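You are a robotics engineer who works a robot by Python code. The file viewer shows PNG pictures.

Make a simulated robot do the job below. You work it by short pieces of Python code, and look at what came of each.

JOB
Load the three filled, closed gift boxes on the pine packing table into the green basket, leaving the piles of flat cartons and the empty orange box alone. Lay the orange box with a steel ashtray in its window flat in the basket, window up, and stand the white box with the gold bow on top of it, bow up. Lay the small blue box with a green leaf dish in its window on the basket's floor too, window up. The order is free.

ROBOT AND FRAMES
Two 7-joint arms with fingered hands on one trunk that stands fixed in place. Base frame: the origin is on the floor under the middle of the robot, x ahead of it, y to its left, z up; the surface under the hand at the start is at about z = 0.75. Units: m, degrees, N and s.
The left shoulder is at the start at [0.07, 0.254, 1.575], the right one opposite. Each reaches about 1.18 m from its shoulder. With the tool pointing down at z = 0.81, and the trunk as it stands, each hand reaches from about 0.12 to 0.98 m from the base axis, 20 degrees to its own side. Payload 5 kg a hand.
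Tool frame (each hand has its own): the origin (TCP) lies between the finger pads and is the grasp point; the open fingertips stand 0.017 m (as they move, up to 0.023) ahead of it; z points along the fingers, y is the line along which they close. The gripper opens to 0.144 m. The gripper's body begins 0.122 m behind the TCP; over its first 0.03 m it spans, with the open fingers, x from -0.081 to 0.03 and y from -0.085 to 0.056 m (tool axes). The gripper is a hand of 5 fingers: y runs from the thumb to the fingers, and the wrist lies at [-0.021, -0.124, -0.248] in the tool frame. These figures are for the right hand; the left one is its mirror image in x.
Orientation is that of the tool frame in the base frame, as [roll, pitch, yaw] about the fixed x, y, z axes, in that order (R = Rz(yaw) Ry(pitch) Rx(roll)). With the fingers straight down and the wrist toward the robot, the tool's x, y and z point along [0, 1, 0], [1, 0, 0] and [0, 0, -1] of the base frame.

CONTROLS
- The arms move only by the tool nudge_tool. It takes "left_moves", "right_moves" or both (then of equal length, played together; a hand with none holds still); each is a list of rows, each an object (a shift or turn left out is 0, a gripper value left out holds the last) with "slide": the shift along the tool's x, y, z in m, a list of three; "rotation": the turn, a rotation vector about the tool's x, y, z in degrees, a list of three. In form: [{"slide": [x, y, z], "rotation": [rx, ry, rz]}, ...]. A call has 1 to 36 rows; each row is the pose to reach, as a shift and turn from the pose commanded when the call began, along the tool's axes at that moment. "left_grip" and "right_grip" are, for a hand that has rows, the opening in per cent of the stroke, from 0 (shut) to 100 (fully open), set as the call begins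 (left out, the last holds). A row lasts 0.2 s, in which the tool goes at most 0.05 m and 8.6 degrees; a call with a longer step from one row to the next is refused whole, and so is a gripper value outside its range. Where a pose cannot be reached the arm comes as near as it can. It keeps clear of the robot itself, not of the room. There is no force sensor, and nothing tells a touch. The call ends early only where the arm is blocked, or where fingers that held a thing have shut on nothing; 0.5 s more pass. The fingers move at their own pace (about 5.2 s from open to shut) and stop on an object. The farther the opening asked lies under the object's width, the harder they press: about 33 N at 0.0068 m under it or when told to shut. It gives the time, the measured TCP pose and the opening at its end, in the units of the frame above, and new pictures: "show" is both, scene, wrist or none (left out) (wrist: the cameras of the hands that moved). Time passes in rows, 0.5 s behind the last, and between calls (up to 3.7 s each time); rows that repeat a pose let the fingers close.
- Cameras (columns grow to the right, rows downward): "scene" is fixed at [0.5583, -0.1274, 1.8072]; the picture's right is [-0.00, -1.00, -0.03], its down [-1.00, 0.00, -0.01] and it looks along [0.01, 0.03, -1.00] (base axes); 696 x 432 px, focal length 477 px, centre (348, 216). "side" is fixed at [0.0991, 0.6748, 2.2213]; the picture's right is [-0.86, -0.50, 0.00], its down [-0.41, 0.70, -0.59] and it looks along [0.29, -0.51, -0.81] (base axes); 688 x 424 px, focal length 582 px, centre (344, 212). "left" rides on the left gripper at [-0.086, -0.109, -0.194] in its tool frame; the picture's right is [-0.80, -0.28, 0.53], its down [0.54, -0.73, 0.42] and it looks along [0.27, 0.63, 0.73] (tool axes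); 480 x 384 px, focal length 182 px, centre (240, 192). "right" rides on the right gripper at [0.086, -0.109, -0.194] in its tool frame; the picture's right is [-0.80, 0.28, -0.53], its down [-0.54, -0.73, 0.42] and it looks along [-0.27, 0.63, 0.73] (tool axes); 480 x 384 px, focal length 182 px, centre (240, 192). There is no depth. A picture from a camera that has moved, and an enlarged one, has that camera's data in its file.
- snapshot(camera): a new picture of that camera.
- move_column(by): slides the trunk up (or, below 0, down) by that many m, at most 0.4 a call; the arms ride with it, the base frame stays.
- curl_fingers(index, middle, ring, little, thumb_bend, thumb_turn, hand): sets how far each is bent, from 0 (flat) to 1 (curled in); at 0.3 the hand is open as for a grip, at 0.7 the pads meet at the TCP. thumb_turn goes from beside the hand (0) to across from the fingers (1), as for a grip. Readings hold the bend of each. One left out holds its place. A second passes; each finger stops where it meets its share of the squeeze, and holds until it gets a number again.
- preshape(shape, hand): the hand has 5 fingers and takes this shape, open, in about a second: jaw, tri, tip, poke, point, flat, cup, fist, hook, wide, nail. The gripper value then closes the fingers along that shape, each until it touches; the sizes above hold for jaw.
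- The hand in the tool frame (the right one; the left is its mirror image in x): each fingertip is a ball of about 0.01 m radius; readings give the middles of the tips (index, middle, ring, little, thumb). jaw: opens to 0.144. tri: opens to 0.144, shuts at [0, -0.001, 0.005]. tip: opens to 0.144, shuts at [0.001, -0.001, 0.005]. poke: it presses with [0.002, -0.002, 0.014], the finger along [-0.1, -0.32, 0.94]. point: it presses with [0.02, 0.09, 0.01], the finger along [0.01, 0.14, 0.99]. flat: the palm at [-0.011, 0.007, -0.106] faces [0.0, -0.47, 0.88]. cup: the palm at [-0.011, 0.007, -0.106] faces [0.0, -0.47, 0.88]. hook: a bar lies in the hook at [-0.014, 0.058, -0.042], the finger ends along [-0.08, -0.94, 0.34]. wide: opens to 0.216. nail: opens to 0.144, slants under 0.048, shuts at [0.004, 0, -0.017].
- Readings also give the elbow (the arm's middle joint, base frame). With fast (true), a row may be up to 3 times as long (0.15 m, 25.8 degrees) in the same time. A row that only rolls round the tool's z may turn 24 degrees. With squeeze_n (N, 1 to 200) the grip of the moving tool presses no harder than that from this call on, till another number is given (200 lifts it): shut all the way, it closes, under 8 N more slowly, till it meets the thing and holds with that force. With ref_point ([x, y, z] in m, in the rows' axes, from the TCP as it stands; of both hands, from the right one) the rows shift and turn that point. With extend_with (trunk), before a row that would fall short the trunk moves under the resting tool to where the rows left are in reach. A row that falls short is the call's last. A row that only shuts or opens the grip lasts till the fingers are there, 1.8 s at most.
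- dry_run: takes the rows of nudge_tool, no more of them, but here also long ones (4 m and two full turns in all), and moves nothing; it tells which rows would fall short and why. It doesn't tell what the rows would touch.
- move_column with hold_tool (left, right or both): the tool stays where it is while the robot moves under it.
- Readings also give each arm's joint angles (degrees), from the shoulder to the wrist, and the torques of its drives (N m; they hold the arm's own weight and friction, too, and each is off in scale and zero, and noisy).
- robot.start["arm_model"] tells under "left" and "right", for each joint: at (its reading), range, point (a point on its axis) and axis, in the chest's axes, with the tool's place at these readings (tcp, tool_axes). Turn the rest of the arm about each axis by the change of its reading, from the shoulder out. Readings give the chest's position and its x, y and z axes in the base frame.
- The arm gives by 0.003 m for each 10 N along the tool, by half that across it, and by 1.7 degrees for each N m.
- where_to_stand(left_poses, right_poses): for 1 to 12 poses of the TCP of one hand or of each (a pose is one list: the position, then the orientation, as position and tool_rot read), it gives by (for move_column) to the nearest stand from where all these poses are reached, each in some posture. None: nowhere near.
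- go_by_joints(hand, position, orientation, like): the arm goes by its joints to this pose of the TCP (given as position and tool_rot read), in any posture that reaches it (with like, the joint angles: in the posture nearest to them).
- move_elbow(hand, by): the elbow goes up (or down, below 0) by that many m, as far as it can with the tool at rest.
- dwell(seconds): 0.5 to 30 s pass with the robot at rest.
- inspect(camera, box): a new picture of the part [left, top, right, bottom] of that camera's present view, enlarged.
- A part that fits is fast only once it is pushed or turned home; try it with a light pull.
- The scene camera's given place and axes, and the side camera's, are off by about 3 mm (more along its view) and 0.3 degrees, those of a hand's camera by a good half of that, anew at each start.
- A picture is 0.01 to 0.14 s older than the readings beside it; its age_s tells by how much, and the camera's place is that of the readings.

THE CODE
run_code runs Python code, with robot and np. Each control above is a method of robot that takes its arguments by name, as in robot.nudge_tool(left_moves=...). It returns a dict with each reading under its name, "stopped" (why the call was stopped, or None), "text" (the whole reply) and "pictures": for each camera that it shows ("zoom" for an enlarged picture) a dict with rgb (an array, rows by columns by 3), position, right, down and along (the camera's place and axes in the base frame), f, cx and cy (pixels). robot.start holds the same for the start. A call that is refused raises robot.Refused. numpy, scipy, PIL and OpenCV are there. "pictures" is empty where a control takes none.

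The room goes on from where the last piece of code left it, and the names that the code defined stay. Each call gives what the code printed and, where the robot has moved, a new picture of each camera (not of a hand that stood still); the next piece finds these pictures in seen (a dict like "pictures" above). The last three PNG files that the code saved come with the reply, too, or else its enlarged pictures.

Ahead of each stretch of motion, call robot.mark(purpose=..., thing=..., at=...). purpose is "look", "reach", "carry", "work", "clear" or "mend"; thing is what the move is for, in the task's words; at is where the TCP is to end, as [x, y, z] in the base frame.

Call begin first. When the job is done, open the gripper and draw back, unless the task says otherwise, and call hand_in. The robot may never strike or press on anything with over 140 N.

Request:
begin()

```text
The code runs in /workdir/runs/start0.
t: 0.0
left_position: [0.3902, 0.1463, 1.0405]
left_tool_rot: [-179.9, -0.1, 90.0]
left_finger_gap: 0.1433
left_shape: jaw
left_bend: [0.3, 0.3, 0.3, 0.3, 0.3, 0.97]
left_fingertips: [[-0.0088, 0.0814, 0.0051], [0.0162, 0.0813, 0.0059], [0.0393, 0.0825, 0.0005], [0.061, 0.0802, -0.0259], [-0.0004, -0.083, 0.0027]]
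left_joint angles: [-28.7, 7.8, -18.9, 142.8, -14.3, -78.0, 18.0]
left_joint torques: [1.3, -1.88, 0.29, 19.52, -0.71, 2.43, -0.06]
left_elbow: [-0.1224, 0.308, 1.1491]
right_position: [0.6198, -0.3917, 1.0307]
right_tool_rot: [-179.9, -0.1, 90.0]
right_finger_gap: 0.1438
right_shape: jaw
right_bend: [0.3, 0.3, 0.3, 0.3, 0.3, 0.97]
right_fingertips: [[0.0087, 0.0811, 0.005], [-0.0155, 0.0821, 0.0062], [-0.0396, 0.0817, -0.0001], [-0.0608, 0.0799, -0.0269], [0.0, -0.083, 0.0029]]
right_joint angles: [5.0, 57.0, -25.5, 115.8, 28.5, -59.6, 41.9]
right_joint torques: [22.6, 27.9, 16.74, 12.13, -1.43, 1.6, -0.16]
right_elbow: [0.1253, -0.6414, 1.3104]
trunk travel left (down, up): [-0.672, 0.268]
chest position: [0.0034, -0.0028, 1.5751]
chest axes: [[1.0, -0.0002, -0.0024], [0.0002, 1.0, 0.0016], [0.0024, -0.0016, 1.0]]
at 0 s; pictures: scene, right, left, side
```

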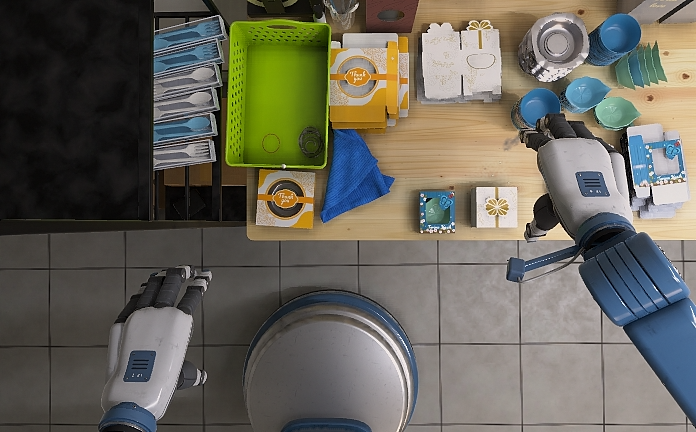

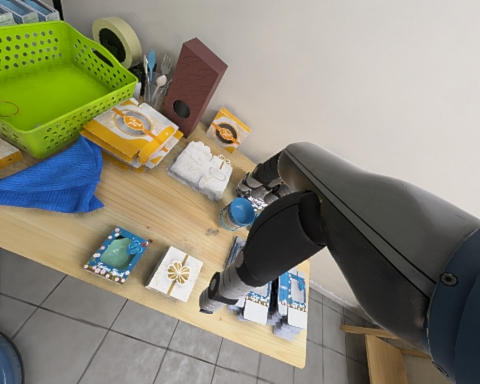

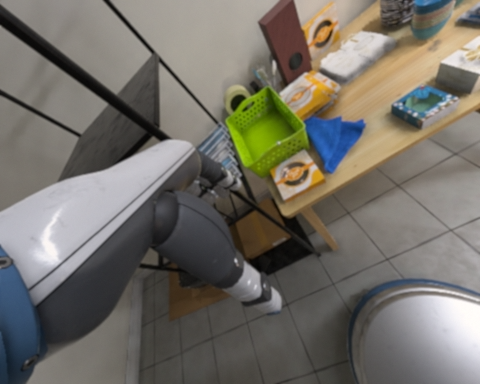

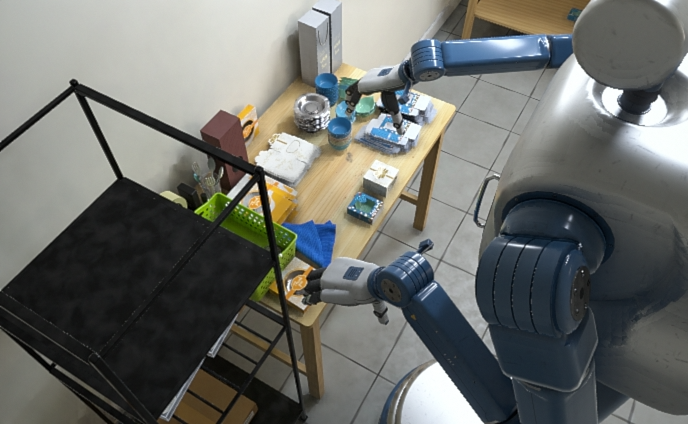

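```python
from PIL import Image
import json
print({k:v for k,v in robot.start.items() if k not in('pictures','text')})
for k,p in robot.start['pictures'].items(): print(k,{a:b for a,b in p.items() if a!='rgb'})
Z={}
def zoom(cam,box,name):
    r=robot.inspect(camera=cam,box=box)
    p=r['pictures']['zoom']; Z[name]=p
    Image.fromarray(p['rgb']).save(name+'.png')
    print(name,p['rgb'].shape,{a:b for a,b in p.items() if a!='rgb'})
    return p
zoom('scene',[210,0,410,180],'s_basket')
zoom('scene',[240,150,340,250],'s_orange')
zoom('scene',[405,165,535,250],'s_bw')
```

```text
{'stopped': None, 't': 0.0, 'left_position': [0.3902, 0.1463, 1.0405], 'left_tool_rot': [-179.9, -0.1, 90.0], 'left_finger_gap': 0.1433, 'left_shape': 'jaw', 'left_bend': [0.3, 0.3, 0.3, 0.3, 0.3, 0.97], 'left_fingertips': [[-0.0088, 0.0814, 0.0051], [0.0162, 0.0813, 0.0059], [0.0393, 0.0825, 0.0005], [0.061, 0.0802, -0.0259], [-0.0004, -0.083, 0.0027]], 'left_joint angles': [-28.7, 7.8, -18.9, 142.8, -14.3, -78.0, 18.0], 'left_joint torques': [1.3, -1.88, 0.29, 19.52, -0.71, 2.43, -0.06], 'left_elbow': [-0.1224, 0.308, 1.1491], 'right_position': [0.6198, -0.3917, 1.0307], 'right_tool_rot': [-179.9, -0.1, 90.0], 'right_finger_gap': 0.1438, 'right_shape': 'jaw', 'right_bend': [0.3, 0.3, 0.3, 0.3, 0.3, 0.97], 'right_fingertips': [[0.0087, 0.0811, 0.005], [-0.0155, 0.0821, 0.0062], [-0.0396, 0.0817, -0.0001], [-0.0608, 0.0799, -0.0269], [0.0, -0.083, 0.0029]], 'right_joint angles': [5.0, 57.0, -25.5, 115.8, 28.5, -59.6, 41.9], 'right_joint torques': [22.6, 27.9, 16.74, 12.13, -1.43, 1.6, -0.16], 'right_elbow': [0.1253, -0.6414, 1.3104], 'trunk travel left (down, up)': [-0.672, 0.268], 'chest position': [0.0034, -0.0028, 1.5751], 'chest axes': [[1.0, -0.0002, -0.0024], [0.0002, 1.0, 0.0016], [0.0024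, -0.0016, 1.0]], 'arm_model': {'left': {'at': [-28.66, 7.79, -18.9, 142.85, -14.33, -78.03, 17.98], 'range': [[-66.0, 170.0], [-23.0, 147.0], [-147.0, 147.0], [2.0, 144.0], [-164.0, 164.0], [-115.0, 115.0], [-172.0, 172.0]], 'point': [[0.0663, 0.1742, 0.0003], [0.0663, 0.2563, 0.0002], [-0.0001, 0.2751, -0.1221], [-0.1267, 0.3077, -0.4245], [0.0058, 0.2599, -0.4017], [0.2603, 0.1714, -0.2848], [0.2936, 0.1713, -0.3286]], 'axis': [[0.0, -1.0, 0.0016], [0.8786, -0.0008, -0.4776], [0.4732, -0.1341, 0.8707], [-0.3459, -0.9373, 0.0436], [-0.8665, 0.3012, -0.3981], [-0.246, -0.9515, -0.1846], [-0.6047, 0.0019, 0.7964]], 'slides': [False, False, False, False, False, False, False], 'tcp': [0.3855, 0.1496, -0.5325], 'tool_axes': [[0.0002, 1.0, -0.0022], [1.0, -0.0002, 0.0037], [0.0037, -0.0022, -1.0]]}, 'right': {'at': [4.98, 56.98, -25.53, 115.77, 28.52, -59.58, 41.94], 'range': [[-66.0, 170.0], [-23.0, 147.0], [-147.0, 147.0], [2.0, 144.0], [-164.0, 164.0], [-115.0, 115.0], [-172.0, 172.0]], 'point': [[0.0663, -0.1691, 0.0009], [0.0663, -0.2512, 0.001], [0.0731, -0.369, -0.075], [0.1218, -0.6358, -0.2622], [0.2505, -0.5791, -0.2859], [0.4906, -0.4099, -0.2908], [0.5239, -0.41, -0.3346]], 'axis': [[0.0, -1.0, 0.0016], [-0.996, -0.0001, -0.0892], [0.0486, -0.8394, -0.5413], [0.3618, -0.4904, 0.7929], [0.8173, 0.576, -0.0167], [0.5321, -0.7431, 0.4059], [0.6047, -0.002, -0.7964]], 'slides': [False, False, False, False, False, False, False], 'tcp': [0.6158, -0.3892, -0.5386], 'tool_axes': [[0.0003, 1.0, -0.0023], [1.0, -0.0003, 0.0037], [0.0037, -0.0023, -1.0]]}}}
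scene {'position': array([ 0.5583, -0.1274,  1.8072]), 'right': array([-2.000e-04, -9.996e-01, -2.720e-02]), 'down': array([-9.999e-01,  6.000e-04, -1.330e-02]), 'along': array([ 0.0133,  0.0272, -0.9995]), 'f': 476.9, 'cx': 348.0, 'cy': 216.0, 'age_s': 0.061}
right {'position': array([ 0.5117, -0.3079,  1.2253]), 'right': array([ 0.2851, -0.7963,  0.5335]), 'down': array([-0.726 , -0.5428, -0.4223]), 'along': array([ 0.6259, -0.267 , -0.7329]), 'f': 181.5, 'cx': 240.0, 'cy': 192.0, 'age_s': 0.016}
left {'position': array([0.2828, 0.0584, 1.2349]), 'right': array([-0.2838, -0.7961, -0.5344]), 'down': array([-0.726 ,  0.5425, -0.4226]), 'along': array([ 0.6263,  0.2681, -0.732 ]), 'f': 181.5, 'cx': 240.0, 'cy': 192.0, 'age_s': 0.031}
side {'position': array([0.0991, 0.6748, 2.2213]), 'right': array([-0.8642, -0.5032,  0.    ]), 'down': array([-0.4079,  0.7005, -0.5856]), 'along': array([ 0.2947, -0.5061, -0.8106]), 'f': 582.5, 'cx': 344.0, 'cy': 212.0, 'age_s': 0.052}
s_basket (432, 696, 3) {'position': array([ 0.5583, -0.1274,  1.8072]), 'right': array([-2.000e-04, -9.996e-01, -2.720e-02]), 'down': array([-9.999e-01,  6.000e-04, -1.330e-02]), 'along': array([ 0.0133,  0.0272, -0.9995]), 'f': 1144.7, 'cx': 439.2, 'cy': 518.4, 'age_s': 0.061}
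s_orange (432, 696, 3) {'position': array([ 0.5583, -0.1274,  1.8072]), 'right': array([-2.000e-04, -9.996e-01, -2.720e-02]), 'down': array([-9.999e-01,  6.000e-04, -1.330e-02]), 'along': array([ 0.0133,  0.0272, -0.9995]), 'f': 2060.4, 'cx': 598.6, 'cy': 285.1, 'age_s': 0.061}
s_bw (432, 696, 3) {'position': array([ 0.5583, -0.1274,  1.8072]), 'right': array([-2.000e-04, -9.996e-01, -2.720e-02]), 'down': array([-9.999e-01,  6.000e-04, -1.330e-02]), 'along': array([ 0.0133,  0.0272, -0.9995]), 'f': 2424.0, 'cx': -272.0, 'cy': 259.2, 'age_s': 0.061}
at 0 s; pictures: s_basket.png, s_orange.png, s_bw.png
```

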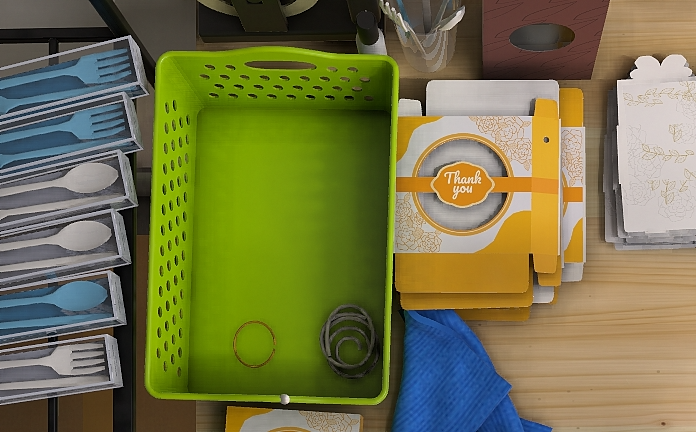

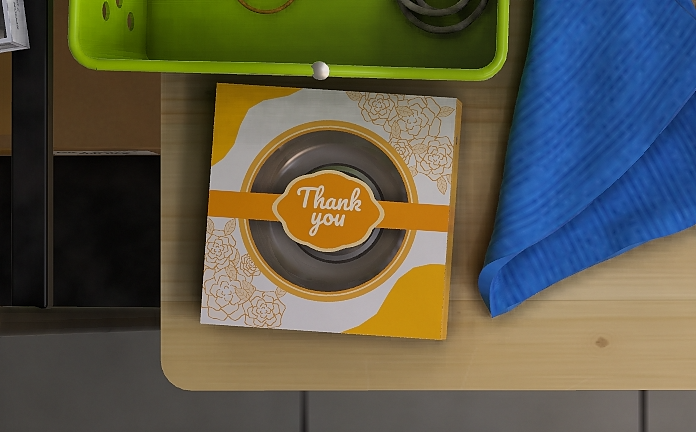

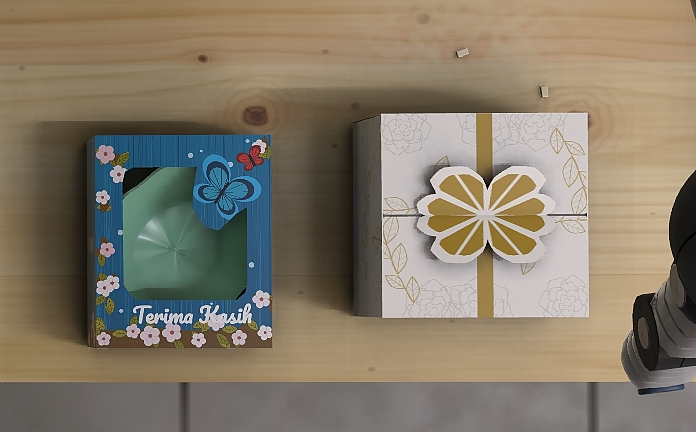

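```python
zoom('side',[180,170,340,320],'d_basket')
zoom('side',[330,150,420,230],'d_bw')
zoom('scene',[250,110,340,180],'s_items')
```

```text
d_basket (424, 688, 3) {'position': array([0.0991, 0.6748, 2.2213]), 'right': array([-0.8642, -0.5032,  0.    ]), 'down': array([-0.4079,  0.7005, -0.5856]), 'along': array([ 0.2947, -0.5061, -0.8106]), 'f': 1646.4, 'cx': 581.4, 'cy': 118.7, 'age_s': 0.052}
d_bw (424, 688, 3) {'position': array([0.0991, 0.6748, 2.2213]), 'right': array([-0.8642, -0.5032,  0.    ]), 'down': array([-0.4079,  0.7005, -0.5856]), 'along': array([ 0.2947, -0.5061, -0.8106]), 'f': 3087.1, 'cx': 179.7, 'cy': 328.6, 'age_s': 0.052}
s_items (432, 696, 3) {'position': array([ 0.5583, -0.1274,  1.8072]), 'right': array([-2.000e-04, -9.996e-01, -2.720e-02]), 'down': array([-9.999e-01,  6.000e-04, -1.330e-02]), 'along': array([ 0.0133,  0.0272, -0.9995]), 'f': 2943.4, 'cx': 675.1, 'cy': 654.2, 'age_s': 0.061}
at 0 s; pictures: d_basket.png, d_bw.png, s_items.png
```

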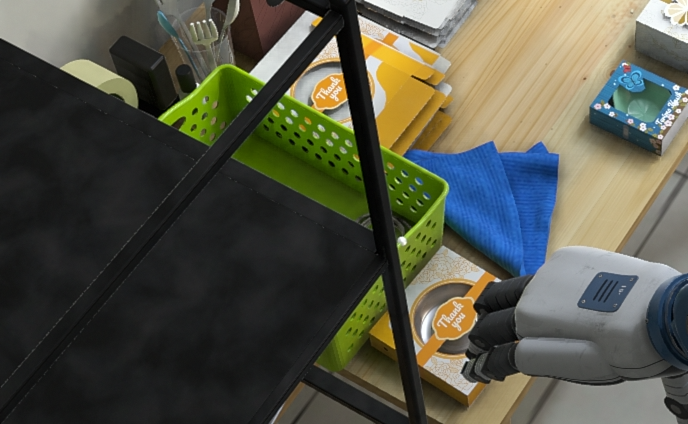

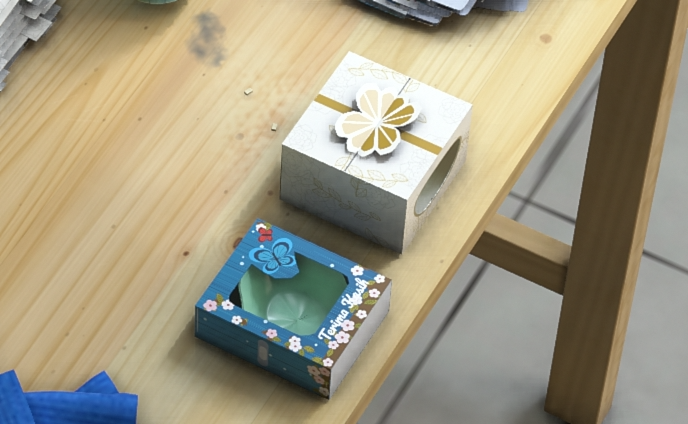

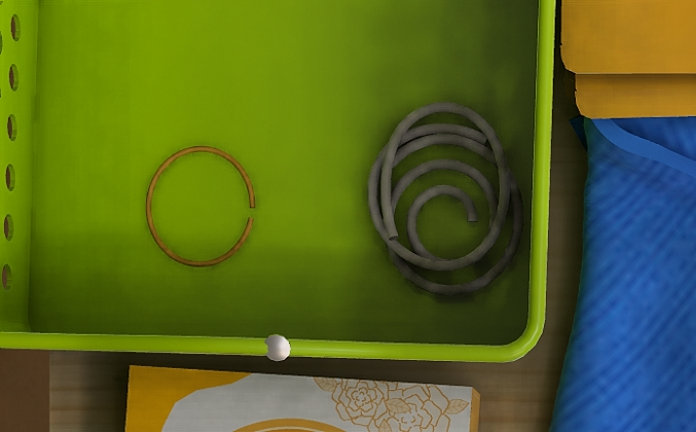

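```python
zoom('left',[210,75,350,215],'l_basket')
zoom('right',[70,210,220,320],'r_bw')
zoom('right',[0,10,170,180],'r_basket')
```

```text
l_basket (384, 480, 3) {'position': array([0.2828, 0.0584, 1.2349]), 'right': array([-0.2838, -0.7961, -0.5344]), 'down': array([-0.726 ,  0.5425, -0.4226]), 'along': array([ 0.6263,  0.2681, -0.732 ]), 'f': 497.7, 'cx': 130.3, 'cy': 320.9, 'age_s': 0.031}
r_bw (384, 480, 3) {'position': array([ 0.5117, -0.3079,  1.2253]), 'right': array([ 0.2851, -0.7963,  0.5335]), 'down': array([-0.726 , -0.5428, -0.4223]), 'along': array([ 0.6259, -0.267 , -0.7329]), 'f': 580.7, 'cx': 544.0, 'cy': -41.6, 'age_s': 0.016}
r_basket (384, 480, 3) {'position': array([ 0.5117, -0.3079,  1.2253]), 'right': array([ 0.2851, -0.7963,  0.5335]), 'down': array([-0.726 , -0.5428, -0.4223]), 'along': array([ 0.6259, -0.267 , -0.7329]), 'f': 409.9, 'cx': 542.1, 'cy': 411.1, 'age_s': 0.016}
at 0 s; pictures: l_basket.png, r_bw.png, r_basket.png
```

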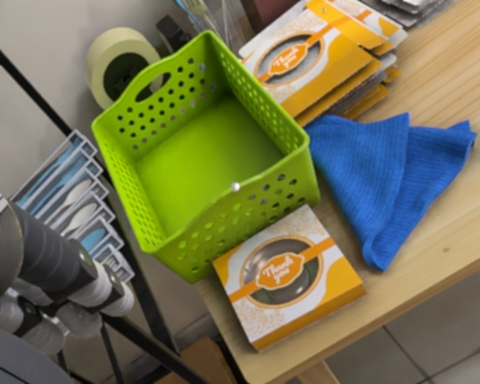

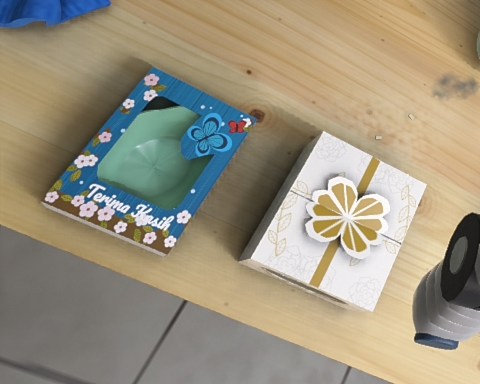

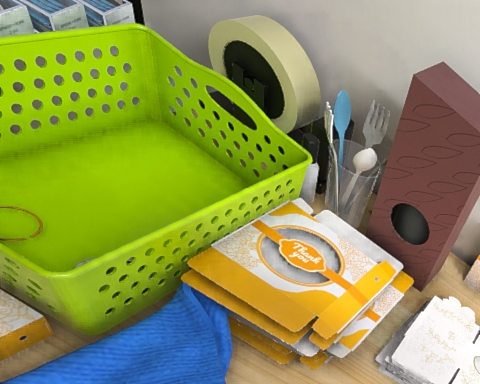

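```python
def ray(p,uv):
    d=np.array(p['along'])+np.array(p['right'])*(uv[0]-p['cx'])/p['f']+np.array(p['down'])*(uv[1]-p['cy'])/p['f']
    return np.array(p['position']),d/np.linalg.norm(d)
def onz(p,uv,z):
    o,d=ray(p,uv); return o+d*(z-o[2])/d[2]
def tri(*obs):
    A=np.zeros((3,3));b=np.zeros(3);rs=[]
    for p,uv in obs:
        if isinstance(p,str): p=Z[p]
        o,d=ray(p,uv);M=np.eye(3)-np.outer(d,d);A+=M;b+=M@o;rs.append((o,M))
    x=np.linalg.solve(A,b)
    return x.round(4),[round(float(np.linalg.norm(M@(x-o))),4) for o,M in rs]
def proj(p,x):
    if isinstance(p,str): p=Z[p]
    v=np.array(x)-p['position'];z=v@p['along']
    return np.array([p['cx']+p['f']*(v@p['right'])/z,p['cy']+p['f']*(v@p['down'])/z]).T
np.set_printoptions(suppress=True,precision=4)
print('white top')
print(tri(('s_bw',(381,113)),('d_bw',(282,145)),('r_bw',(324,131))))
print(tri(('s_bw',(588,112)),('d_bw',(351,51)),('r_bw',(427,183))))
print(tri(('s_bw',(590,317)),('d_bw',(472,104)),('r_bw',(372,311))))
print(tri(('s_bw',(383,318)),('d_bw',(407,200)),('r_bw',(251,260))))
print('white bottom')
print(tri(('s_bw',(353,122)),('d_bw',(280,198))))
print(tri(('s_bw',(355,316)),('d_bw',(402,254)),('r_bw',(239,262))))
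print('blue top')
print(tri(('s_bw',(95,135)),('d_bw',(195,306)),('r_bw',(151,66))))
print(tri(('s_bw',(272,135)),('d_bw',(261,220)),('r_bw',(256,118))))
print(tri(('s_bw',(272,347)),('d_bw',(391,280)),('r_bw',(170,254))))
print(tri(('s_bw',(96,347)),('d_bw',(331,368)),('r_bw',(42,201))))
print('blue bottom')
print(tri(('s_bw',(86,139)),('d_bw',(196,338))))
print(tri(('s_bw',(87,345)),('d_bw',(329,400))))
print('orange top')
print(tri(('s_orange',(217,83)),('d_basket',(370,333)),('l_basket',(212,262))))
print(tri(('s_orange',(457,98)),('d_basket',(442,245)),('l_basket',(307,204))))
print(tri(('s_orange',(442,340)),('l_basket',(364,283))))
print(tri(('s_orange',(200,323)),('d_basket',(468,394)),('l_basket',(253,345))))
print('orange bottom')
print(tri(('d_basket',(467,407)),('l_basket',(258,352))))
print(tri(('s_orange',(447,339)),('l_basket',(366,293))))
print('basket rim')
print(tri(('s_basket',(385,401)),('d_basket',(447,184)),('l_basket',(308,141)),('r_basket',(62,277))))
print(tri(('s_basket',(396,60)),('d_basket',(226,66)),('l_basket',(211,31)),('r_basket',(311,157))))
print(tri(('s_basket',(160,55)),('l_basket',(93,124)),('r_basket',(143,26))))
print(tri(('s_basket',(148,395)),('l_basket',(146,252))))
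print('bead',tri(('s_basket',(285,399)),('d_basket',(402,241)),('l_basket',(235,187))))
print('ring',tri(('s_basket',(254,321)),('r_basket',(42,223))))
```

```text
white top
(array([ 0.6328, -0.3639,  0.7969]), [0.0065, 0.0019, 0.0049])
(array([ 0.6334, -0.4495,  0.7952]), [0.0064, 0.0011, 0.006])
(array([ 0.549 , -0.4495,  0.7948]), [0.0069, 0.0011, 0.006])
(array([ 0.5482, -0.3643,  0.7972]), [0.0066, 0.002, 0.0048])
white bottom
(array([ 0.6349, -0.3725,  0.7325]), [0.0024, 0.0024])
(array([ 0.5486, -0.3646,  0.7443]), [0.0069, 0.0019, 0.0051])
blue top
(array([ 0.6246, -0.2475,  0.7793]), [0.0072, 0.003, 0.0047])
(array([ 0.6244, -0.3219,  0.778 ]), [0.0073, 0.0029, 0.0057])
(array([ 0.536 , -0.323 ,  0.7754]), [0.0065, 0.0022, 0.0046])
(array([ 0.5356, -0.2486,  0.7784]), [0.0064, 0.0026, 0.0042])
blue bottom
(array([ 0.6275, -0.2557,  0.7308]), [0.002, 0.002])
(array([ 0.5367, -0.2553,  0.733 ]), [0.0025, 0.0025])
orange top
(array([0.6765, 0.0994, 0.7732]), [0.006, 0.0034, 0.005])
(array([ 0.6696, -0.0229,  0.7722]), [0.0058, 0.0033, 0.0041])
(array([ 0.5462, -0.0166,  0.7748]), [0.0043, 0.0043])
(array([0.5553, 0.1071, 0.7692]), [0.0048, 0.0016, 0.0033])
orange bottom
(array([0.5573, 0.112 , 0.7486]), [0.0014, 0.0014])
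(array([ 0.5469, -0.0161,  0.754 ]), [0.0053, 0.0053])
basket rim
(array([ 0.6735, -0.0493,  0.8492]), [0.0075, 0.0042, 0.0032, 0.0016])
(array([ 0.9576, -0.059 ,  0.8484]), [0.006, 0.0051, 0.0022, 0.0036])
(array([0.9633, 0.1379, 0.8513]), [0.0031, 0.0033, 0.0008])
(array([0.6748, 0.1464, 0.8567]), [0.0038, 0.0038])
bead (array([0.6734, 0.0328, 0.8553]), [0.0057, 0.0032, 0.0043])
ring (array([0.7563, 0.0739, 0.7489]), [0.0, 0.0])
at 0 s; pictures: none, as the robot has not moved
```

```python
zoom('scene',[220,10,340,82],'s_far')
zoom('scene',[218,110,338,182],'s_near')
zoom('side',[200,185,310,270],'d_bk2')
```

```text
s_far (432, 696, 3) {'position': array([ 0.5583, -0.1274,  1.8072]), 'right': array([-0.0002, -0.9996, -0.0272]), 'down': array([-0.9999,  0.0006, -0.0133]), 'along': array([ 0.0133,  0.0272, -0.9995]), 'f': 2766.3, 'cx': 742.4, 'cy': 1202.0, 'age_s': 0.061}
s_near (432, 696, 3) {'position': array([ 0.5583, -0.1274,  1.8072]), 'right': array([-0.0002, -0.9996, -0.0272]), 'down': array([-0.9999,  0.0006, -0.0133]), 'along': array([ 0.0133,  0.0272, -0.9995]), 'f': 2766.3, 'cx': 754.0, 'cy': 622.0, 'age_s': 0.061}
d_bk2 (424, 688, 3) {'position': array([0.0991, 0.6748, 2.2213]), 'right': array([-0.8642, -0.5032,  0.    ]), 'down': array([-0.4079,  0.7005, -0.5856]), 'along': array([ 0.2947, -0.5061, -0.8106]), 'f': 2905.5, 'cx': 788.0, 'cy': 134.7, 'age_s': 0.052}
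at 0 s; pictures: s_far.png, s_near.png, d_bk2.png
```

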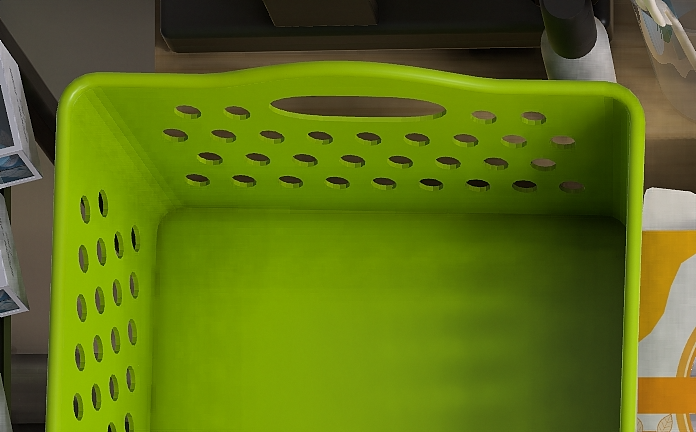

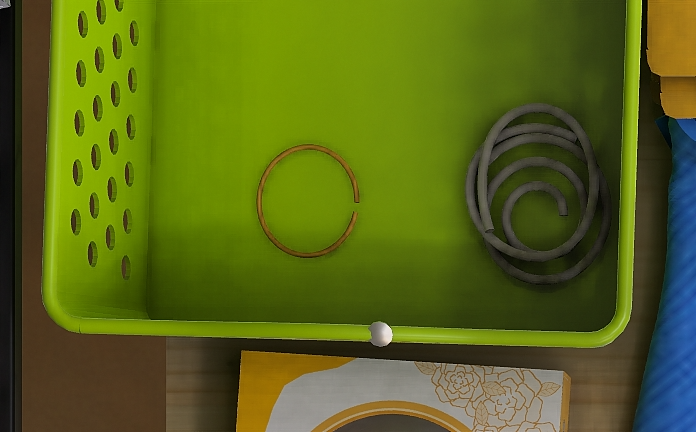

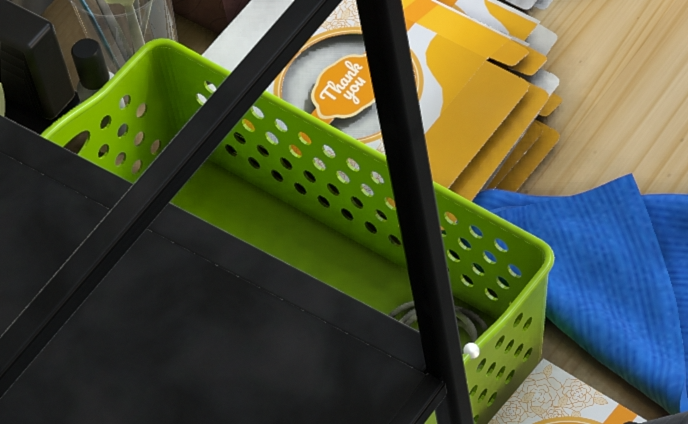

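```python
zoom('left',[255,140,335,204],'l_orange')
zoom('left',[218,82,328,180],'l_bk2')
zoom('side',[255,240,345,320],'d_orange')
```

```text
l_orange (384, 480, 3) {'position': array([0.2828, 0.0584, 1.2349]), 'right': array([-0.2838, -0.7961, -0.5344]), 'down': array([-0.726 ,  0.5425, -0.4226]), 'along': array([ 0.6263,  0.2681, -0.732 ]), 'f': 1088.8, 'cx': -90.0, 'cy': 312.0, 'age_s': 0.031}
l_bk2 (384, 480, 3) {'position': array([0.2828, 0.0584, 1.2349]), 'right': array([-0.2838, -0.7961, -0.5344]), 'down': array([-0.726 ,  0.5425, -0.4226]), 'along': array([ 0.6263,  0.2681, -0.732 ]), 'f': 711.0, 'cx': 110.7, 'cy': 431.0, 'age_s': 0.031}
d_orange (424, 688, 3) {'position': array([0.0991, 0.6748, 2.2213]), 'right': array([-0.8642, -0.5032,  0.    ]), 'down': array([-0.4079,  0.7005, -0.5856]), 'along': array([ 0.2947, -0.5061, -0.8106]), 'f': 3087.1, 'cx': 577.2, 'cy': -148.4, 'age_s': 0.052}
at 0 s; pictures: l_orange.png, l_bk2.png, d_orange.png
```

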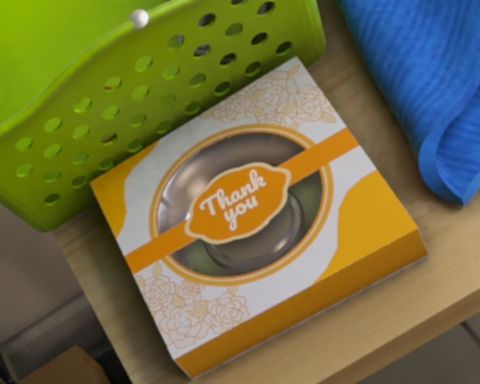

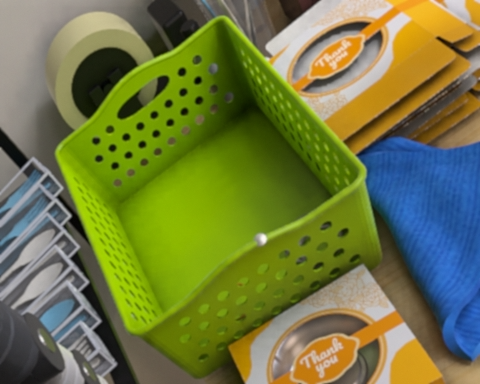

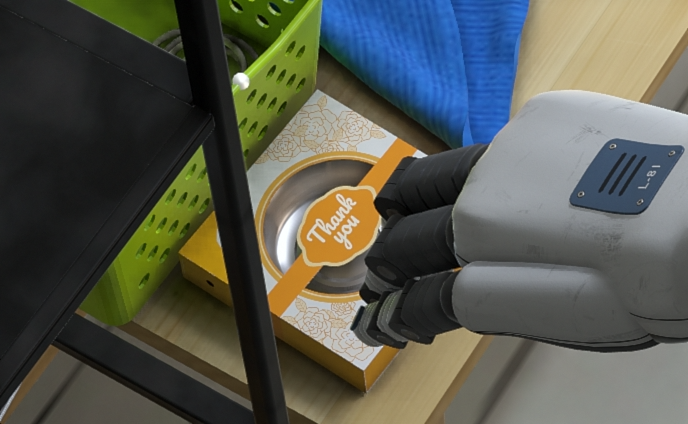

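```python
from scipy.optimize import least_squares
from scipy.spatial.transform import Rotation as Rot
CAMS=['scene','side','left','right']
def camof(n): return {'s':'scene','d':'side','l':'left','r':'right'}[n[0]]
def corr(p,e):
    R=np.array([p['right'],p['down'],p['along']]).T
    R2=R@Rot.from_rotvec(e[3:]).as_matrix()
    q=dict(p);q['position']=np.array(p['position'])+R@e[:3];q['right'],q['down'],q['along']=R2.T
    return q
def corner(b,c,zt):
    x,y,yaw,lx,ly,h=b; sx,sy,top=c
    v=Rot.from_euler('z',yaw).apply([sx*lx/2,sy*ly/2,0])
    return np.array([x+v[0],y+v[1],zt+top*h])
# (box,(sx,sy,top),pic,uv)
OB=[]
def add(b,c,*o):
    for n,uv in o: OB.append((b,c,n,uv))
add('w',(1,1,1),('s_bw',(381,113)),('d_bw',(282,145)),('r_bw',(324,131)))
add('w',(1,-1,1),('s_bw',(588,112)),('d_bw',(351,51)),('r_bw',(427,183)))
add('w',(-1,-1,1),('s_bw',(590,317)),('d_bw',(472,104)),('r_bw',(372,311)))
add('w',(-1,1,1),('s_bw',(383,318)),('d_bw',(407,200)),('r_bw',(251,260)))
add('w',(1,1,0),('s_bw',(353,122)),('d_bw',(280,198)))
add('w',(-1,1,0),('s_bw',(355,316)),('d_bw',(402,254)),('r_bw',(239,262)))
add('b',(1,1,1),('s_bw',(95,135)),('d_bw',(195,306)),('r_bw',(151,66)))
add('b',(1,-1,1),('s_bw',(272,135)),('d_bw',(261,220)),('r_bw',(256,118)))
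add('b',(-1,-1,1),('s_bw',(272,347)),('d_bw',(391,280)),('r_bw',(170,254)))
add('b',(-1,1,1),('s_bw',(96,347)),('d_bw',(331,368)),('r_bw',(42,201)))
add('b',(1,1,0),('s_bw',(86,139)),('d_bw',(196,338)))
add('b',(-1,1,0),('s_bw',(87,345)),('d_bw',(329,400)))
add('o',(1,1,1),('s_orange',(217,83)),('d_orange',(179,252)),('l_orange',(89,182)))
add('o',(1,-1,1),('s_orange',(457,98)),('d_orange',(318,89)),('l_orange',(297,56)))
add('o',(-1,-1,1),('s_orange',(442,340)),('l_orange',(418,227)))
add('o',(-1,1,1),('s_orange',(200,323)),('d_orange',(364,370)),('l_orange',(174,360)))
add('o',(-1,1,0),('d_orange',(365,393)),('l_orange',(190,379)))
add('o',(1,1,0),('d_orange',(183,277)))
add('o',(-1,-1,0),('s_orange',(447,339)),('l_orange',(427,254)))
add('o',(1,-1,0),('s_orange',(462,104)))
FP={'bead':[('s_near',(380,334)),('d_orange',(241,81)),('l_orange',(139,18))],
 'c1':[('s_bw',(463,52)),('d_bw',(248,92)),('r_bw',(410,116))],
 'knot':[('s_bw',(256,115)),('r_bw',(257,116))]}
FP={'bead':FP['bead'],'c1':[('s_bw',(463,52)),('d_bw',(248,92))]}
del FP['c1']
def unpack(v):
    E={c:v[6*i:6*i+6] for i,c in enumerate(CAMS)}
    B={k:v[24+6*i:30+6*i] for i,k in enumerate('wbo')}
    zt=v[42]; P={k:v[43+3*i:46+3*i] for i,k in enumerate(FP)}
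    return E,B,zt,P
def res(v):
    E,B,zt,P=unpack(v);r=[]
    cp={n:corr(Z[n],E[camof(n)]) for n in set([o[2] for o in OB]+[o[0] for f in FP.values() for o in f])}
    for b,c,n,uv in OB: r+=list((proj(cp[n],corner(B[b],c,zt))-uv)/1.2)
    for k,f in FP.items():
        for n,uv in f: r+=list((proj(cp[n],P[k])-uv)/1.2)
    for c in CAMS:
        s=1 if c in('scene','side') else .55
        r+=list(E[c]/(s*np.array([.003,.003,.005,.0052,.0052,.0052])))
    r.append((zt-.75)/.005)
    return np.array(r)
v0=np.r_[np.zeros(24),.59,-.407,0,.085,.085,.055,.58,-.285,0,.089,.075,.03,.61,.04,-.06,.122,.122,.025,.75,np.concatenate([tri(*f)[0] for f in FP.values()])]
sol=least_squares(res,v0,x_scale=.001)
E,B,zt,P=unpack(sol.x)
sd=np.sqrt(np.diag(np.linalg.inv(sol.jac.T@sol.jac)))
print(E,B,zt,P,np.sqrt((sol.fun**2).mean()),sep='\n');print(sd[24:])
print(np.round(sol.fun,1))
def C(n): return corr(Z[n],E[camof(n)])
def T(*obs): return tri(*[(C(n),uv) for n,uv in obs])
print('rim')
print(T(('s_near',(619,333)),('d_bk2',(550,253)),('l_bk2',(362,173)),('r_basket',(62,277))))
print(T(('s_far',(631,94)),('d_bk2',(161,43)),('l_bk2',(222,19)),('r_basket',(309,157))))
print(T(('s_far',(73,86)),('l_bk2',(59,151)),('r_basket',(143,27))))
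print(T(('s_near',(57,318)),('l_bk2',(136,331))))
print('floor')
print(T(('s_far',(163,213)),('l_bk2',(119,206)),('r_basket',(163,121))))
print(T(('s_far',(620,219)),('l_bk2',(254,107))))
for n,uv in [('s_far',(200,208)),('s_far',(580,215)),('s_far',(157,250)),('s_near',(148,300)),('s_near',(308,144)),('s_near',(257,200)),('s_near',(360,200)),('s_near',(535,102)),('s_near',(466,195))]:
    print(n,uv,onz(C(n),uv,zt+.003))
```

```text
{'scene': array([-0.0018, -0.0014,  0.001 ,  0.0005, -0.0075,  0.0029]), 'side': array([ 0.001 , -0.0001,  0.0022,  0.0009, -0.0013, -0.001 ]), 'left': array([ 0.0002,  0.0011,  0.001 , -0.0028,  0.0007,  0.0001]), 'right': array([ 0.0013, -0.0003, -0.0012, -0.0013,  0.0015,  0.0006])}
{'w': array([ 0.5908, -0.4017,  0.0011,  0.0839,  0.0839,  0.0522]), 'b': array([ 0.5809, -0.2818,  0.0007,  0.0889,  0.074 ,  0.0305]), 'o': array([ 0.6118,  0.0461, -0.0698,  0.1215,  0.1222,  0.0258])}
0.7497191248565881
{'bead': array([0.6728, 0.0362, 0.8579])}
0.6011805875379361
[0.0019 0.0019 0.0034 0.0004 0.0005 0.0009 0.0019 0.0016 0.0034 0.0004
 0.0004 0.0008 0.0019 0.0015 0.0027 0.0005 0.0005 0.0007 0.0026 0.0019
 0.0015 0.0023]
[ 0.4  0.2  0.3 -0.7 -0.1 -0.2 -0.1 -0.2 -1.1  0.5  0.2  0.6 -0.2 -0.3
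  1.   0.9  1.3  0.1  0.1 -0.5  0.7  0.2  0.2 -1.3  0.2  0.1  0.1  0.7
 -0.3  0.2  0.6  0.3 -0.6 -0.2 -0.4  0.8  0.5 -0.1  1.1  0.6 -0.6 -0.1
 -2.2 -1.   0.9  1.1  0.6 -0.6  0.3 -0.5 -1.1 -0.1 -0.2 -0.1 -0.4  1.
 -1.1 -0.4  0.3  1.2 -0.5 -1.1  0.5  0.2 -0.5 -0.4 -0.3 -0.1 -0.4  0.6
  0.1  0.6  0.4  0.1  0.2  0.2 -0.6  0.5 -0.7 -0.4 -0.2  0.2  0.   0.2
 -0.5  0.5 -1.3 -1.1  1.  -0.1  0.9 -0.1  0.4 -0.9 -0.3 -0.1  1.2  0.
  0.5 -0.5  0.  -0.2  0.3 -0.1 -0.2  0.2 -0.6 -0.5  0.2  0.1 -1.4  0.6
  0.3 -0.   0.4  0.2 -0.2 -0.2  0.1  0.6  0.4 -1.   0.3  0.1  0.8 -0.2
 -0.4 -0.5  0.5  0.2 -0.1]
rim
(array([ 0.6756, -0.0457,  0.8475]), [0.0019, 0.0009, 0.0014, 0.0016])
(array([ 0.9592, -0.0546,  0.8468]), [0.0011, 0.0009, 0.0011, 0.001])
(array([0.9683, 0.1426, 0.8449]), [0.0008, 0.0008, 0.0015])
(array([0.6802, 0.1509, 0.8489]), [0.0005, 0.0005])
floor
(array([0.9598, 0.1306, 0.7506]), [0.0042, 0.0013, 0.0031])
(array([ 0.9526, -0.0435,  0.7493]), [0.0006, 0.0006])
s_far (200, 208) [0.9584 0.1191 0.7527]
s_far (580, 215) [ 0.9534 -0.0278  0.7527]
s_far (157, 250) [0.9424 0.1359 0.7527]
s_near (148, 300) [0.699  0.1439 0.7527]
s_near (308, 144) [0.7586 0.0819 0.7527]
s_near (257, 200) [0.7372 0.1017 0.7527]
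s_near (360, 200) [0.7368 0.0618 0.7527]
s_near (535, 102) [ 0.7739 -0.0056  0.7527]
s_near (466, 195) [0.7384 0.021  0.7527]
at 0 s; pictures: none, as the robot has not moved
```

```python
zoom('scene',[95,255,235,400],'s_lh')
zoom('side',[335,55,435,145],'d_rh')
zoom('side',[290,245,400,335],'d_lh')
```

```text
s_lh (432, 696, 3) {'position': array([ 0.5583, -0.1274,  1.8072]), 'right': array([-0.0002, -0.9996, -0.0272]), 'down': array([-0.9999,  0.0006, -0.0133]), 'along': array([ 0.0133,  0.0272, -0.9995]), 'f': 1421.0, 'cx': 893.2, 'cy': -116.2, 'age_s': 0.061}
d_rh (424, 688, 3) {'position': array([0.0991, 0.6748, 2.2213]), 'right': array([-0.8642, -0.5032,  0.    ]), 'down': array([-0.4079,  0.7005, -0.5856]), 'along': array([ 0.2947, -0.5061, -0.8106]), 'f': 2744.1, 'cx': 150.8, 'cy': 739.6, 'age_s': 0.052}
d_lh (424, 688, 3) {'position': array([0.0991, 0.6748, 2.2213]), 'right': array([-0.8642, -0.5032,  0.    ]), 'down': array([-0.4079,  0.7005, -0.5856]), 'along': array([ 0.2947, -0.5061, -0.8106]), 'f': 2744.1, 'cx': 339.3, 'cy': -155.5, 'age_s': 0.052}
at 0 s; pictures: s_lh.png, d_rh.png, d_lh.png
```

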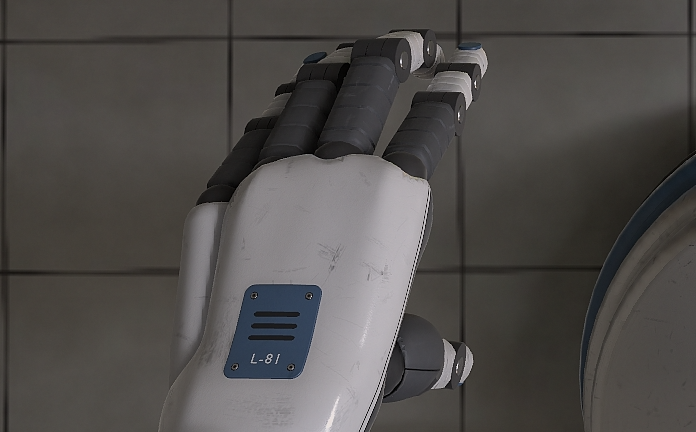

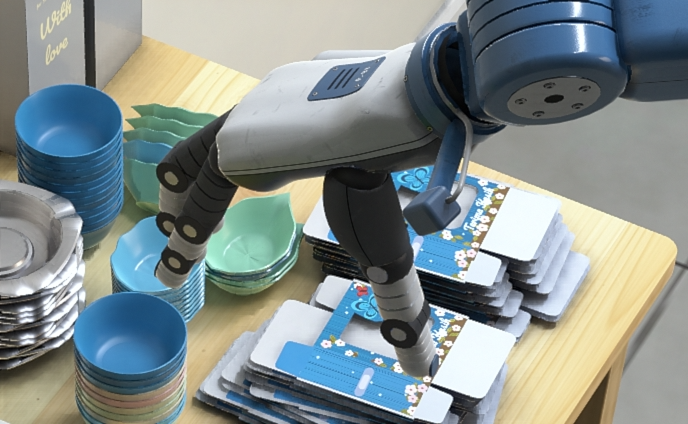

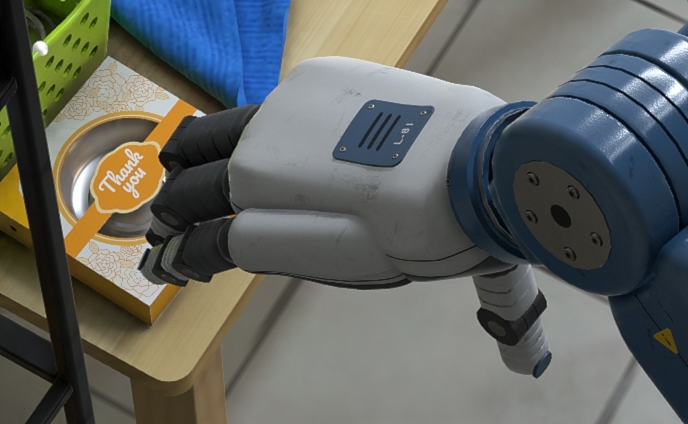

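```python
zoom('right',[180,130,380,330],'r_h')
zoom('left',[150,130,310,330],'l_h')
zoom('scene',[495,100,655,290],'s_rh')
```

```text
r_h (384, 480, 3) {'position': array([ 0.5117, -0.3079,  1.2253]), 'right': array([ 0.2851, -0.7963,  0.5335]), 'down': array([-0.726 , -0.5428, -0.4223]), 'along': array([ 0.6259, -0.267 , -0.7329]), 'f': 348.4, 'cx': 163.2, 'cy': 119.0, 'age_s': 0.016}
l_h (384, 480, 3) {'position': array([0.2828, 0.0584, 1.2349]), 'right': array([-0.2838, -0.7961, -0.5344]), 'down': array([-0.726 ,  0.5425, -0.4226]), 'along': array([ 0.6263,  0.2681, -0.732 ]), 'f': 348.4, 'cx': 259.2, 'cy': 119.0, 'age_s': 0.031}
s_rh (432, 696, 3) {'position': array([ 0.5583, -0.1274,  1.8072]), 'right': array([-0.0002, -0.9996, -0.0272]), 'down': array([-0.9999,  0.0006, -0.0133]), 'along': array([ 0.0133,  0.0272, -0.9995]), 'f': 1084.4, 'cx': -95.2, 'cy': 263.7, 'age_s': 0.061}
at 0 s; pictures: r_h.png, l_h.png, s_rh.png
```

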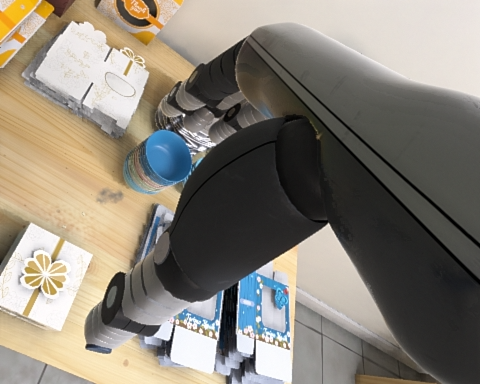

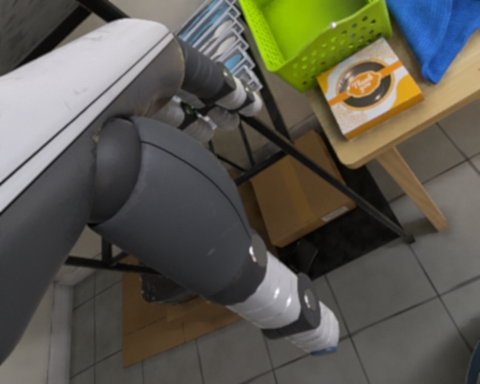

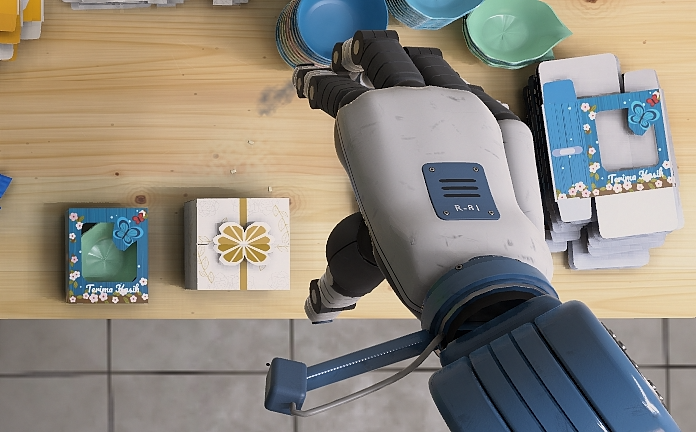

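```python
S=robot.start
def Rof(rpy): return Rot.from_euler('xyz',rpy,degrees=True).as_matrix()
Rr=Rof(S['right_tool_rot']);pr=np.array(S['right_position'])
for nm,a,b in [('mPIP',(170,177),(356,48)),('mDIP',(166,226),(338,57)),('iPIP',(190,231),(312,90)),('iDIP',(174,263),(298,84)),('tIP',(398,334),(314,297))]:
    x,e=T(('d_rh',a),('s_rh',b));print(nm,Rr.T@(x-pr),e)
Z['s0']=S['pictures']['scene'];Z['d0']=S['pictures']['side'];Z['l0']=S['pictures']['left'];Z['r0']=S['pictures']['right']
import cv2
def draw(n,pts,out,r=.01):
    p=C(n);im=p['rgb'].copy()
    for x in pts:
        uv=proj(p,x);d=(np.array(x)-p['position'])@p['along']
        cv2.circle(im,tuple(int(round(t)) for t in uv),max(2,int(r*p['f']/d)),(255,0,0),1)
    Image.fromarray(im).save(out)
tips=[pr+Rr@t for t in np.array(S['right_fingertips'])]
draw('d_rh',tips,'a.png');draw('s_rh',tips,'b.png')
# rack
print('post foot',onz(C('l_h'),(410,240),0))
print('shelf corner',T(('d0',(279,261)),('s0',(150,221))))
for z in np.arange(1.2,1.9,.1): print(z,onz(C('d0'),(259,173),z),onz(C('d0'),(74,85),z))
zoom('scene',[60,0,300,260],'s_rack')
```

```text
mPIP [-0.0034  0.0899 -0.061 ] [0.0007, 0.0007]
mDIP [-0.0076  0.094  -0.0161] [0.0015, 0.0015]
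iPIP [ 0.0208  0.0636 -0.0496] [0.0006, 0.0006]
iDIP [ 0.0198  0.074  -0.0178] [0.0002, 0.0002]
tIP [ 0.0133 -0.0734 -0.0273] [0.0, 0.0]
post foot [0.5583 0.1841 0.    ]
shelf corner (array([0.5579, 0.1798, 1.1314]), [0.0056, 0.0056])
1.2 [0.6936 0.039  1.2   ] [1.2731 0.0381 1.2   ]
1.3 [0.6352 0.1012 1.3   ] [1.158  0.1004 1.3   ]
1.4000000000000001 [0.5769 0.1634 1.4   ] [1.0428 0.1627 1.4   ]
1.5000000000000002 [0.5186 0.2256 1.5   ] [0.9276 0.225  1.5   ]
1.6000000000000003 [0.4603 0.2878 1.6   ] [0.8125 0.2872 1.6   ]
1.7000000000000004 [0.402 0.35  1.7  ] [0.6973 0.3495 1.7   ]
1.8000000000000005 [0.3436 0.4122 1.8   ] [0.5821 0.4118 1.8   ]
s_rack (432, 696, 3) {'position': array([ 0.5583, -0.1274,  1.8072]), 'right': array([-0.0002, -0.9996, -0.0272]), 'down': array([-0.9999,  0.0006, -0.0133]), 'along': array([ 0.0133,  0.0272, -0.9995]), 'f': 792.5, 'cx': 578.2, 'cy': 358.9, 'age_s': 0.061}
at 0 s; pictures: a.png, b.png, s_rack.png
```

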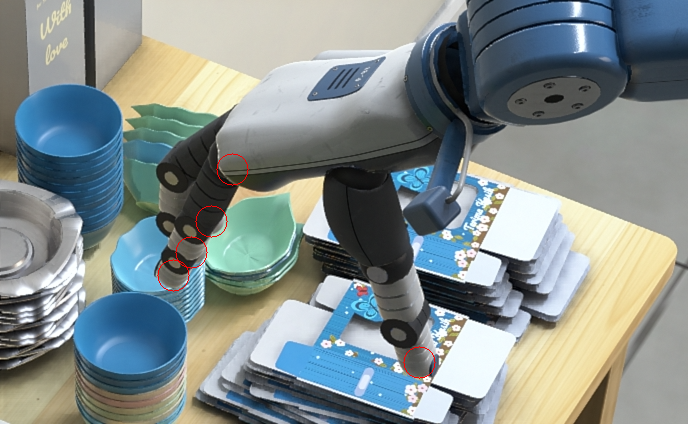

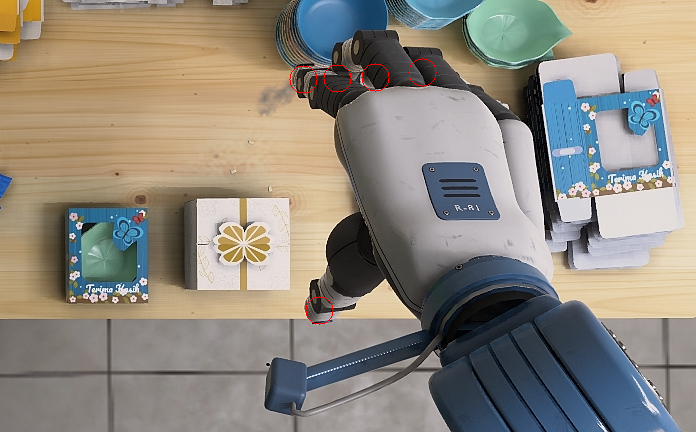

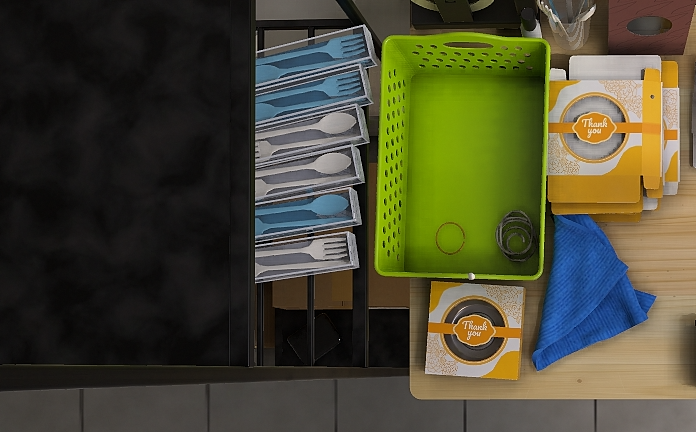

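```python
poses={'blue_pick90':[0.57,-0.282,0.77,180,0,180],'blue_pick0':[0.581,-0.27,0.77,180,0,90],'blue_place0':[0.79,0.085,0.773,180,0,88],'blue_place90':[0.79,0.06,0.773,180,0,178],
'or_pick':[0.583,0.048,0.768,180,0,176],'or_place':[0.864,0.04,0.771,180,0,178],'or_over':[0.864,0.04,0.90,180,0,178],'wh_pick90':[0.573,-0.402,0.785,180,0,180],'wh_place':[0.875,0.04,0.814,180,0,178]}
for k,p in poses.items():
    r=robot.where_to_stand(right_poses=[p]);print(k,r['text'])
print(robot.where_to_stand(right_poses=list(poses.values())))
# own arm model
AM=S['arm_model']['right']
def fk(q,AM=AM):
    Rm=np.eye(3);t=np.zeros(3);pts=[]
    for i in range(7):
        p=np.array(AM['point'][i]);a=np.array(AM['axis'][i]);a=a/np.linalg.norm(a)
        pts.append(Rm@p+t)
        Ri=Rot.from_rotvec(a*np.radians(q[i]-AM['at'][i])).as_matrix()
        t=t+Rm@(p-Ri@p);Rm=Rm@Ri
    return Rm@np.array(AM['tcp'])+t,Rm@np.array(AM['tool_axes']).T,np.array(pts)
q=np.array(AM['at']);q[3]=2
p=fk(q)[2];print('max wrist reach',np.linalg.norm(p[5]-p[1]))
for e in (10,20,30,40,50,60):
    q[3]=e;p=fk(q)[2];print(e,np.linalg.norm(p[5]-p[1]))
print('bowls',T(('d_rh',(128,335)),('s0',(540,107))))
print('table corner',onz(C('s_orange'),(161,300),.75),onz(C('s_orange'),(400,390),.75))
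print('cloth',[onz(C('s_orange'),uv,.755) for uv in [(491,317),(479,280),(497,200),(515,100)]])
```

```text
blue_pick90 by: -0.1
blue_pick0 by: 0.0
blue_place0 by: -0.3
blue_place90 by: -0.5
or_pick by: -0.1
or_place by: -0.5
or_over by: -0.4
wh_pick90 by: -0.2
wh_place by: -0.4
{'stopped': None, 'text': 'by: -0.5', 'by': -0.5, 'pictures': {}}
max wrist reach 0.9011076054139752
10 0.9027235115567499
20 0.8985696517452516
30 0.8875881742252092
40 0.8698630717267226
50 0.8455299616826689
60 0.8147751218588363
bowls (array([ 0.7892, -0.4759,  0.8455]), [0.0002, 0.0002])
table corner [0.5674 0.1374 0.75  ] [0.5207 0.0135 0.75  ]
cloth [array([ 0.5581, -0.0339,  0.755 ]), array([ 0.5771, -0.0278,  0.755 ]), array([ 0.618 , -0.0372,  0.755 ]), array([ 0.6692, -0.0465,  0.755 ])]
at 0 s; pictures: scene, side
```

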